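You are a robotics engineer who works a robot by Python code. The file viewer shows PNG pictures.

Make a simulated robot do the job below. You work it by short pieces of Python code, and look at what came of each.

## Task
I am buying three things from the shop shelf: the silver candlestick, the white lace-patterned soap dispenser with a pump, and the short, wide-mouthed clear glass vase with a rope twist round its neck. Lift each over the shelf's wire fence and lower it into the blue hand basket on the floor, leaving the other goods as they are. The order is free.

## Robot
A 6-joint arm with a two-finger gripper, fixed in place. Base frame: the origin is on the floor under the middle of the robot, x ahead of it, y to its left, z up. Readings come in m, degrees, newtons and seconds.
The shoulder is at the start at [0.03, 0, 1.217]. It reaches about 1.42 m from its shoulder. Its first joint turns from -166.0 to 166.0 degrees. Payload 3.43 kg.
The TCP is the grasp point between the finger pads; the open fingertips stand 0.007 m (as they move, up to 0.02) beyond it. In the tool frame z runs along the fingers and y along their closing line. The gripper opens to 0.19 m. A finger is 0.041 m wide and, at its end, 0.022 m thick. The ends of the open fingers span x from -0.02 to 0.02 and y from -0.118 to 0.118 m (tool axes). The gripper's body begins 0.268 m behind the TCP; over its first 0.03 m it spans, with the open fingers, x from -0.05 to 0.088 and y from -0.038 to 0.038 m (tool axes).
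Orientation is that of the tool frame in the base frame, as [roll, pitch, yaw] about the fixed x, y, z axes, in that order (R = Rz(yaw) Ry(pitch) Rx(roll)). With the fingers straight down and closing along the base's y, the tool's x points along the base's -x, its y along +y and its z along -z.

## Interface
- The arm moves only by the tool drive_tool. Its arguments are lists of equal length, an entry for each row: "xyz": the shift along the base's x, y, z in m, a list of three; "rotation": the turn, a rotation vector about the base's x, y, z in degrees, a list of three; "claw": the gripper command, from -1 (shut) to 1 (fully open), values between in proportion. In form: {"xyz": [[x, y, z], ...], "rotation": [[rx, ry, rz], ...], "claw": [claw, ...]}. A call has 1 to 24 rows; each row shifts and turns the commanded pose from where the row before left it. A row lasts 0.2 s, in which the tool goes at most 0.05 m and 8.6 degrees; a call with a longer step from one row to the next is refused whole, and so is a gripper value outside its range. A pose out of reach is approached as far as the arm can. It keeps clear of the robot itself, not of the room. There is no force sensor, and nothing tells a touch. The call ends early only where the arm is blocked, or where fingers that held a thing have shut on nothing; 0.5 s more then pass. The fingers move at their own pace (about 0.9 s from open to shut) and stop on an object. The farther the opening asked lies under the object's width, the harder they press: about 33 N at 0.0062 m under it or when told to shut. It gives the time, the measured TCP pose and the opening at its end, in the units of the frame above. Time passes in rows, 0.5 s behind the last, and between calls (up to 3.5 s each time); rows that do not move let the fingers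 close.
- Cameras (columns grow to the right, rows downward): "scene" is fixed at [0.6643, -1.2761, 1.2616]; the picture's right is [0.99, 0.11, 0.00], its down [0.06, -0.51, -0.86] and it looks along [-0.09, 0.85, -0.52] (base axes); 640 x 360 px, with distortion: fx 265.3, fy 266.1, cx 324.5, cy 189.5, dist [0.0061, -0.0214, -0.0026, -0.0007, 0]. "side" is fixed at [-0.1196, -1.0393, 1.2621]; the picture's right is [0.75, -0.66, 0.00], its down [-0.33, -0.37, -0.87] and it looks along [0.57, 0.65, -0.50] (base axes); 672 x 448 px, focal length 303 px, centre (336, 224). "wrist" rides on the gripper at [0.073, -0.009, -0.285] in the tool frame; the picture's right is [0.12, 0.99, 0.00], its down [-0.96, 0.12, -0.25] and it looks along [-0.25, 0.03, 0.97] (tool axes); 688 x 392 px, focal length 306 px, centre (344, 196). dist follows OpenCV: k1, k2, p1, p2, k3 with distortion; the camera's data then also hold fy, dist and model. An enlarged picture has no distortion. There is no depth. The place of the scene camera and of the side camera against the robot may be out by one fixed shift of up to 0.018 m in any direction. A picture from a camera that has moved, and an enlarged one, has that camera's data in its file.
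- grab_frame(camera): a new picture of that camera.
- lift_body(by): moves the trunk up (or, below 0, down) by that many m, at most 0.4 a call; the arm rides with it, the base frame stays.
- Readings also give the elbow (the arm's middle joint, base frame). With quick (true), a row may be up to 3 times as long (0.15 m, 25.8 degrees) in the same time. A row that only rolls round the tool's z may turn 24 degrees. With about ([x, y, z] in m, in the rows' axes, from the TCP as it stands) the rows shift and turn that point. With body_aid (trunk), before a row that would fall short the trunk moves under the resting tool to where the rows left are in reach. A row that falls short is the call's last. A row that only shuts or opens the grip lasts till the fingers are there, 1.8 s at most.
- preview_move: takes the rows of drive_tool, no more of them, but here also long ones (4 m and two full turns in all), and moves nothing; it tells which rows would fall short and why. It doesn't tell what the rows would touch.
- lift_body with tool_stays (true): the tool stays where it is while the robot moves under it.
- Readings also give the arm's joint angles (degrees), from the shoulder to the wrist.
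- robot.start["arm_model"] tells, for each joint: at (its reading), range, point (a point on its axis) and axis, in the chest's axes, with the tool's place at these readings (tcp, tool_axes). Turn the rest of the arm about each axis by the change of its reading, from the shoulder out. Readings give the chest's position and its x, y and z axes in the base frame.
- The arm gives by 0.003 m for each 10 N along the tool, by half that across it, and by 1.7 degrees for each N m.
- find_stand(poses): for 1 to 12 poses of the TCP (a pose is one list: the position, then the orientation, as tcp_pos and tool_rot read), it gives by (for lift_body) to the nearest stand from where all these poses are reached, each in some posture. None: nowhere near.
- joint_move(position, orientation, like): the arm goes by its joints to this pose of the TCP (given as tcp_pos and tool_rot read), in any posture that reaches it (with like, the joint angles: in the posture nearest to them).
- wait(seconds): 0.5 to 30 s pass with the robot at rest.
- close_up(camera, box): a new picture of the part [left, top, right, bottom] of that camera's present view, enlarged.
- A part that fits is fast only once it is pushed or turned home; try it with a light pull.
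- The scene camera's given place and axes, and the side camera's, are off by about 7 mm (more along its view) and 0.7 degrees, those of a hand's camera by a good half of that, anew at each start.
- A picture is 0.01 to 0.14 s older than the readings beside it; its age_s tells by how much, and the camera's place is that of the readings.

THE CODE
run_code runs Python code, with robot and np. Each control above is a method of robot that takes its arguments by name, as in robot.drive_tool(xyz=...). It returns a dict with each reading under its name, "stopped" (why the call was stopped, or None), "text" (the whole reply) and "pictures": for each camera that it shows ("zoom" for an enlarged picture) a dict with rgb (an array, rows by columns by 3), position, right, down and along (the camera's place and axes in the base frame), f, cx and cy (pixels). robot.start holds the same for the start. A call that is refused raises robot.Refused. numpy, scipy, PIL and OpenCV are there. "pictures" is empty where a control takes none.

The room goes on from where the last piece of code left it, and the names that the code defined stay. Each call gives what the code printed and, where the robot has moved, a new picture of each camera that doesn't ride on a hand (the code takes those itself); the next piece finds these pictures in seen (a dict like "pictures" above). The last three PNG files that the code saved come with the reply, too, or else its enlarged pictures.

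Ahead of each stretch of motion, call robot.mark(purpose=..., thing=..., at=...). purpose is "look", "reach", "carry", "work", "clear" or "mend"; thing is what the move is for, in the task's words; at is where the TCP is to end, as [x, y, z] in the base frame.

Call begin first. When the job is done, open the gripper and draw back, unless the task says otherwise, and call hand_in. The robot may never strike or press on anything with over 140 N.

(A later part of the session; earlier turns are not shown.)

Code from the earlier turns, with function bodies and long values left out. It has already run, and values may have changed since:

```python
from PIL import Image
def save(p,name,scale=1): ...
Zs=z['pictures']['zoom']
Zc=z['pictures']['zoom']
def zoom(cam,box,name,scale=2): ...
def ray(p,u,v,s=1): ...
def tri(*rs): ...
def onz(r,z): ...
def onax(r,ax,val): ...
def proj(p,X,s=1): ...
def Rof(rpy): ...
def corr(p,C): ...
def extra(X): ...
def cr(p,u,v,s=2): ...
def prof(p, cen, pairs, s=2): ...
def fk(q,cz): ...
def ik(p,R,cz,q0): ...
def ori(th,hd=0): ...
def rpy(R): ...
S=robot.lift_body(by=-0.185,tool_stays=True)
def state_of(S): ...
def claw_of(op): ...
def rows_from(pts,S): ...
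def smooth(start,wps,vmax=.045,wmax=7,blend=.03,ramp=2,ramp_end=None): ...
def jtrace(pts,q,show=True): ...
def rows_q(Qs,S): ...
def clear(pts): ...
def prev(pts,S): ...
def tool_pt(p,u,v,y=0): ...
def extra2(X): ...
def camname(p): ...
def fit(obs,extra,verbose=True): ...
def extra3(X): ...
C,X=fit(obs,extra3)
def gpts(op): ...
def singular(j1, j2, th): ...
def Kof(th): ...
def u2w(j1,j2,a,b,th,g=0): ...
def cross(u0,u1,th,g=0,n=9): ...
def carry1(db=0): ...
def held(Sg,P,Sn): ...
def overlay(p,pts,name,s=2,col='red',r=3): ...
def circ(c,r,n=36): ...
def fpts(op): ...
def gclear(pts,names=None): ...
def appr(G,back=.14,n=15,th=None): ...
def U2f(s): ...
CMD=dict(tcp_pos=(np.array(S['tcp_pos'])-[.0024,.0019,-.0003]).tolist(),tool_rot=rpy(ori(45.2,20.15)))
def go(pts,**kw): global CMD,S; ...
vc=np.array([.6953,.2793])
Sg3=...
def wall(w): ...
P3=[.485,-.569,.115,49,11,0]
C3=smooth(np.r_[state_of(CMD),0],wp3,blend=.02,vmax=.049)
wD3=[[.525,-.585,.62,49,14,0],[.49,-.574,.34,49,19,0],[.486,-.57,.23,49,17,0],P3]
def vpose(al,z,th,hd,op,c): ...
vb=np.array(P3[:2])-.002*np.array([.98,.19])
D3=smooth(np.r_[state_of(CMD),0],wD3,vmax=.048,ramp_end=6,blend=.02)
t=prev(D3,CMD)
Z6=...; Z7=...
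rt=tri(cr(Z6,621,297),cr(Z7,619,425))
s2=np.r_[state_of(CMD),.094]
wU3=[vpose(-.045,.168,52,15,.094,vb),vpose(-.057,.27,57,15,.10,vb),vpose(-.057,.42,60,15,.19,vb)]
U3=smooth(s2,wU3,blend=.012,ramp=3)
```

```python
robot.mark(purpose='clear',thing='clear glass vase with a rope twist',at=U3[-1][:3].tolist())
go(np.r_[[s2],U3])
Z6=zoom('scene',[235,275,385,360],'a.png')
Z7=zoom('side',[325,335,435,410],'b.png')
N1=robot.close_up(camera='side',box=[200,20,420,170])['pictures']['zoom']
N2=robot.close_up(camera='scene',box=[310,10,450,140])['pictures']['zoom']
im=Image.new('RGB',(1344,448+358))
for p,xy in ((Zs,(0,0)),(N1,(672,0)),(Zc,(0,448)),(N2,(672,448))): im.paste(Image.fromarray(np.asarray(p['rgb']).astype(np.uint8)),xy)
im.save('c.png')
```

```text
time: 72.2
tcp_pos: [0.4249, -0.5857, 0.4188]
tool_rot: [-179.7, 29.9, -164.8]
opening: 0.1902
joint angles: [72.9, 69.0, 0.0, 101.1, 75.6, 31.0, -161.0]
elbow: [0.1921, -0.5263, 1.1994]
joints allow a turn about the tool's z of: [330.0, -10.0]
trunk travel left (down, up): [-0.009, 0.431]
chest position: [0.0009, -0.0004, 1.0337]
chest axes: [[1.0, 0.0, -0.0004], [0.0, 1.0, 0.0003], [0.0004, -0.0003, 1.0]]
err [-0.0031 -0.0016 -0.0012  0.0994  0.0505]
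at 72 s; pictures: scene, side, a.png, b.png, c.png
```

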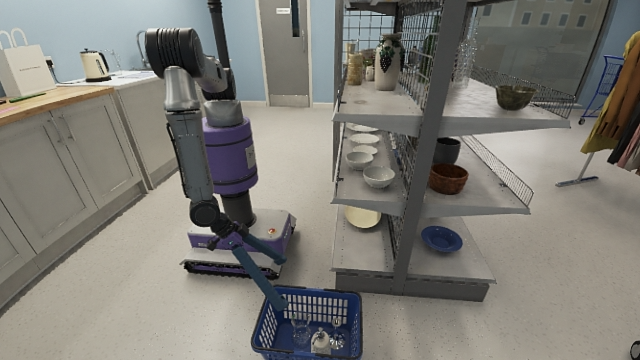

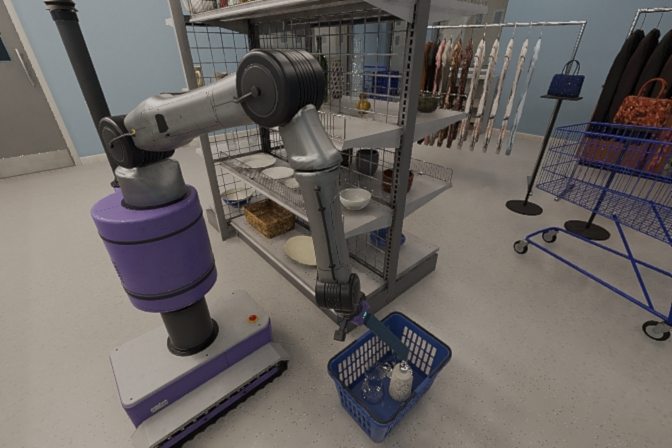

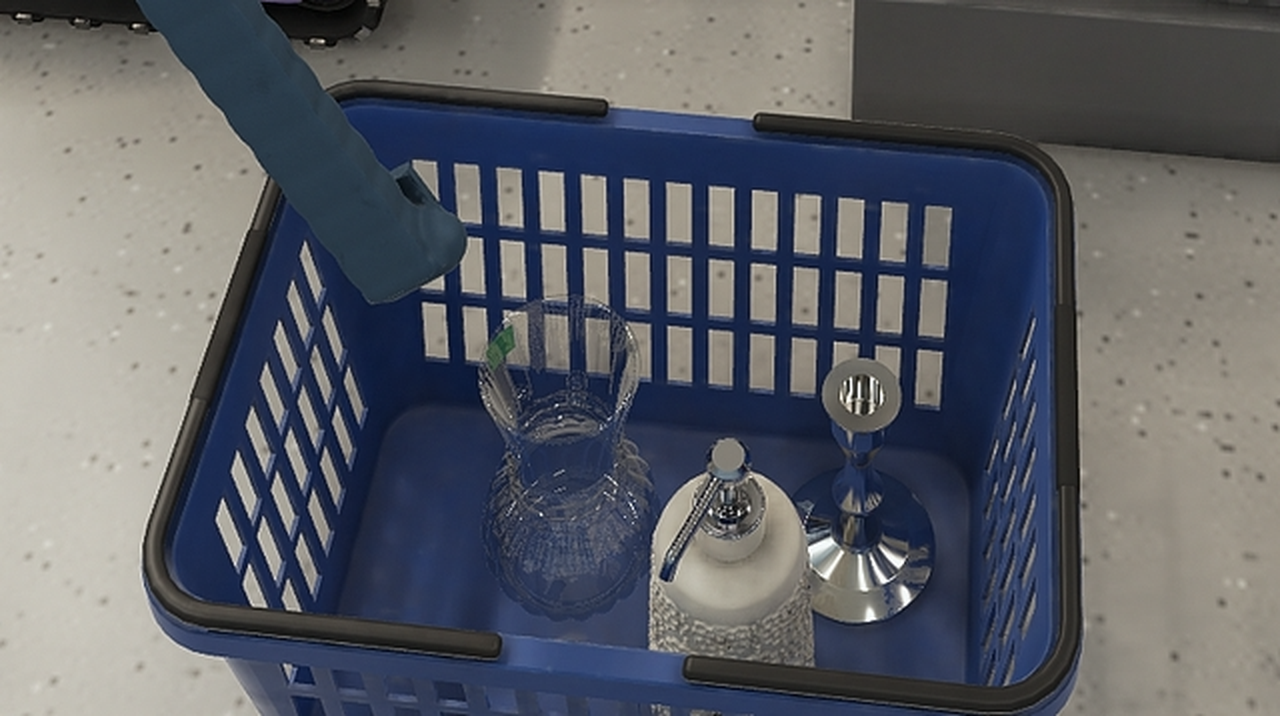

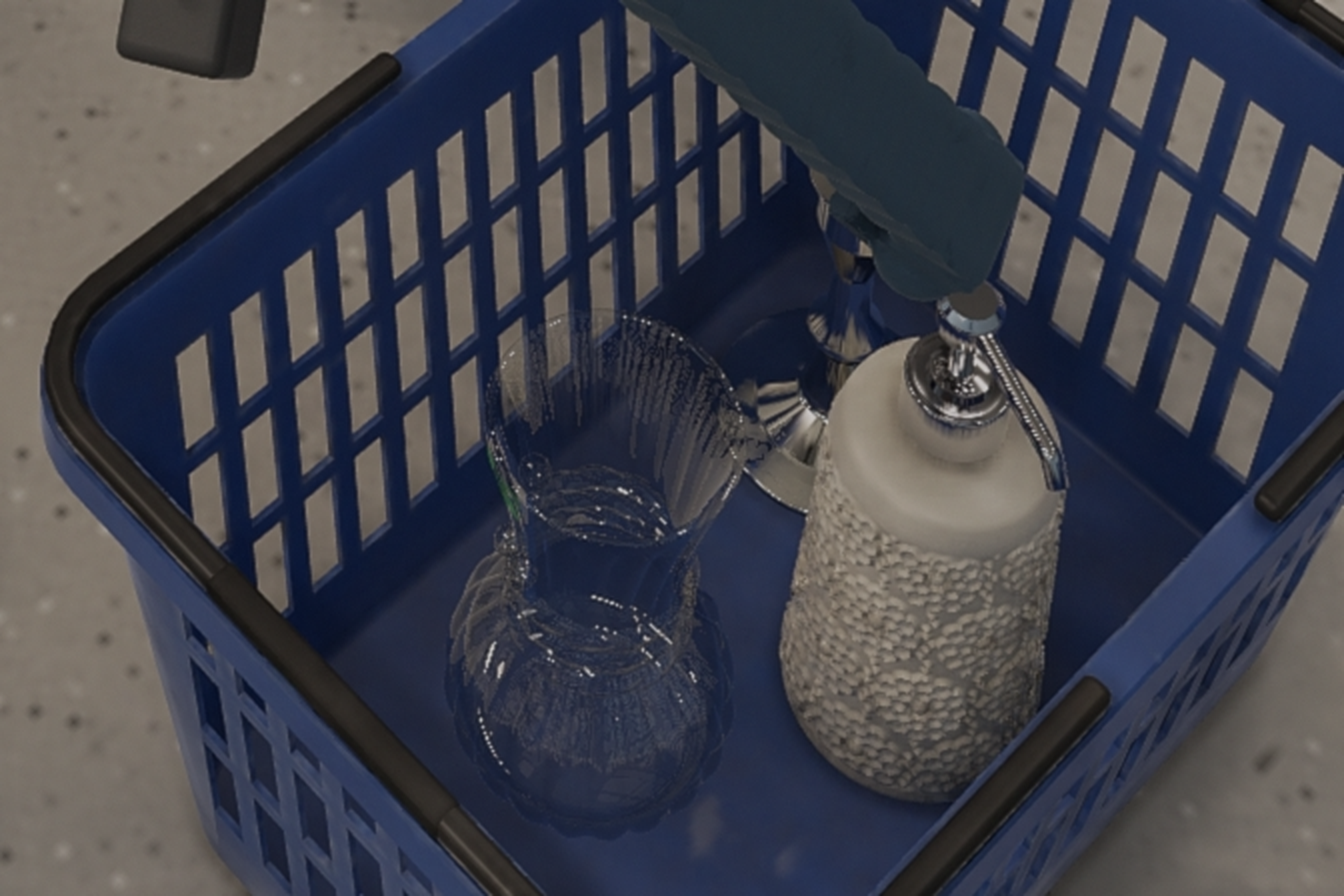

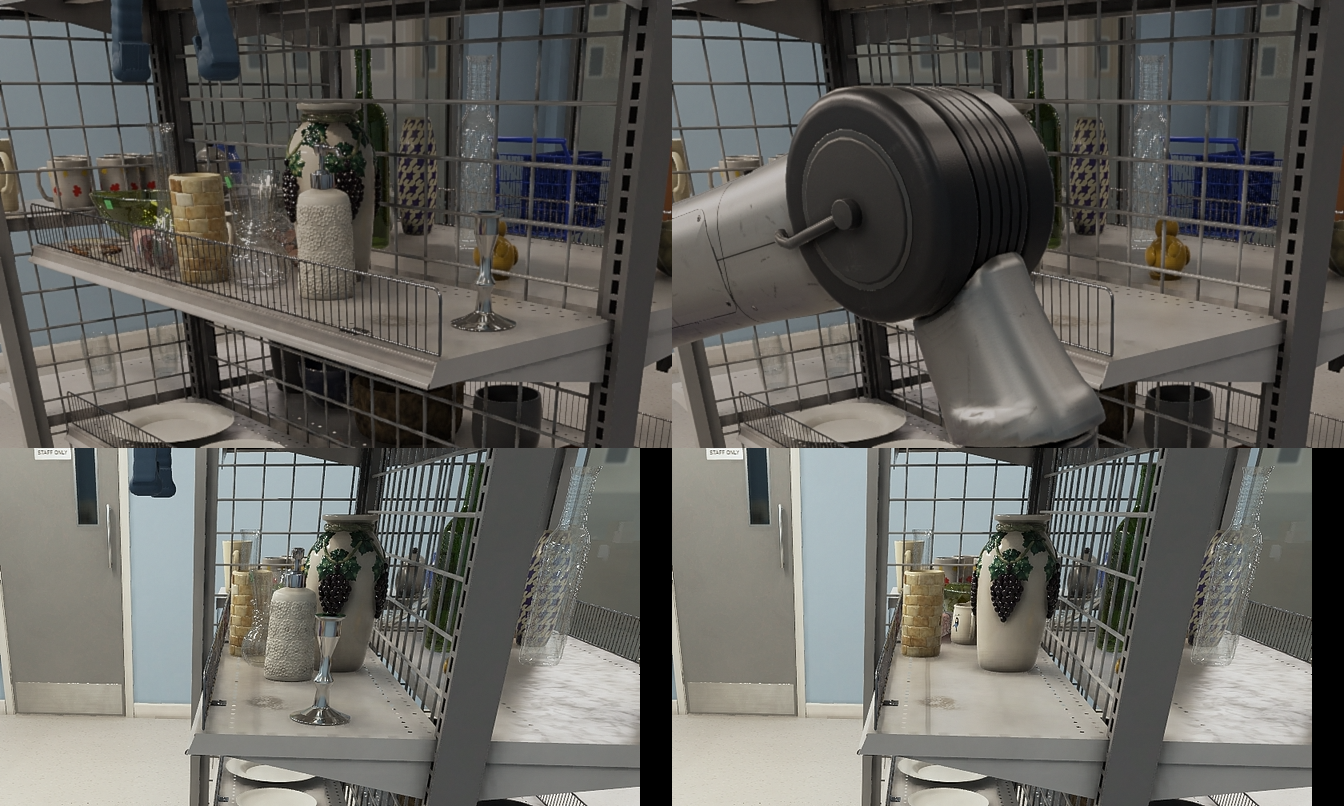

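Request:
hand_in()

```text
Handed in.
```

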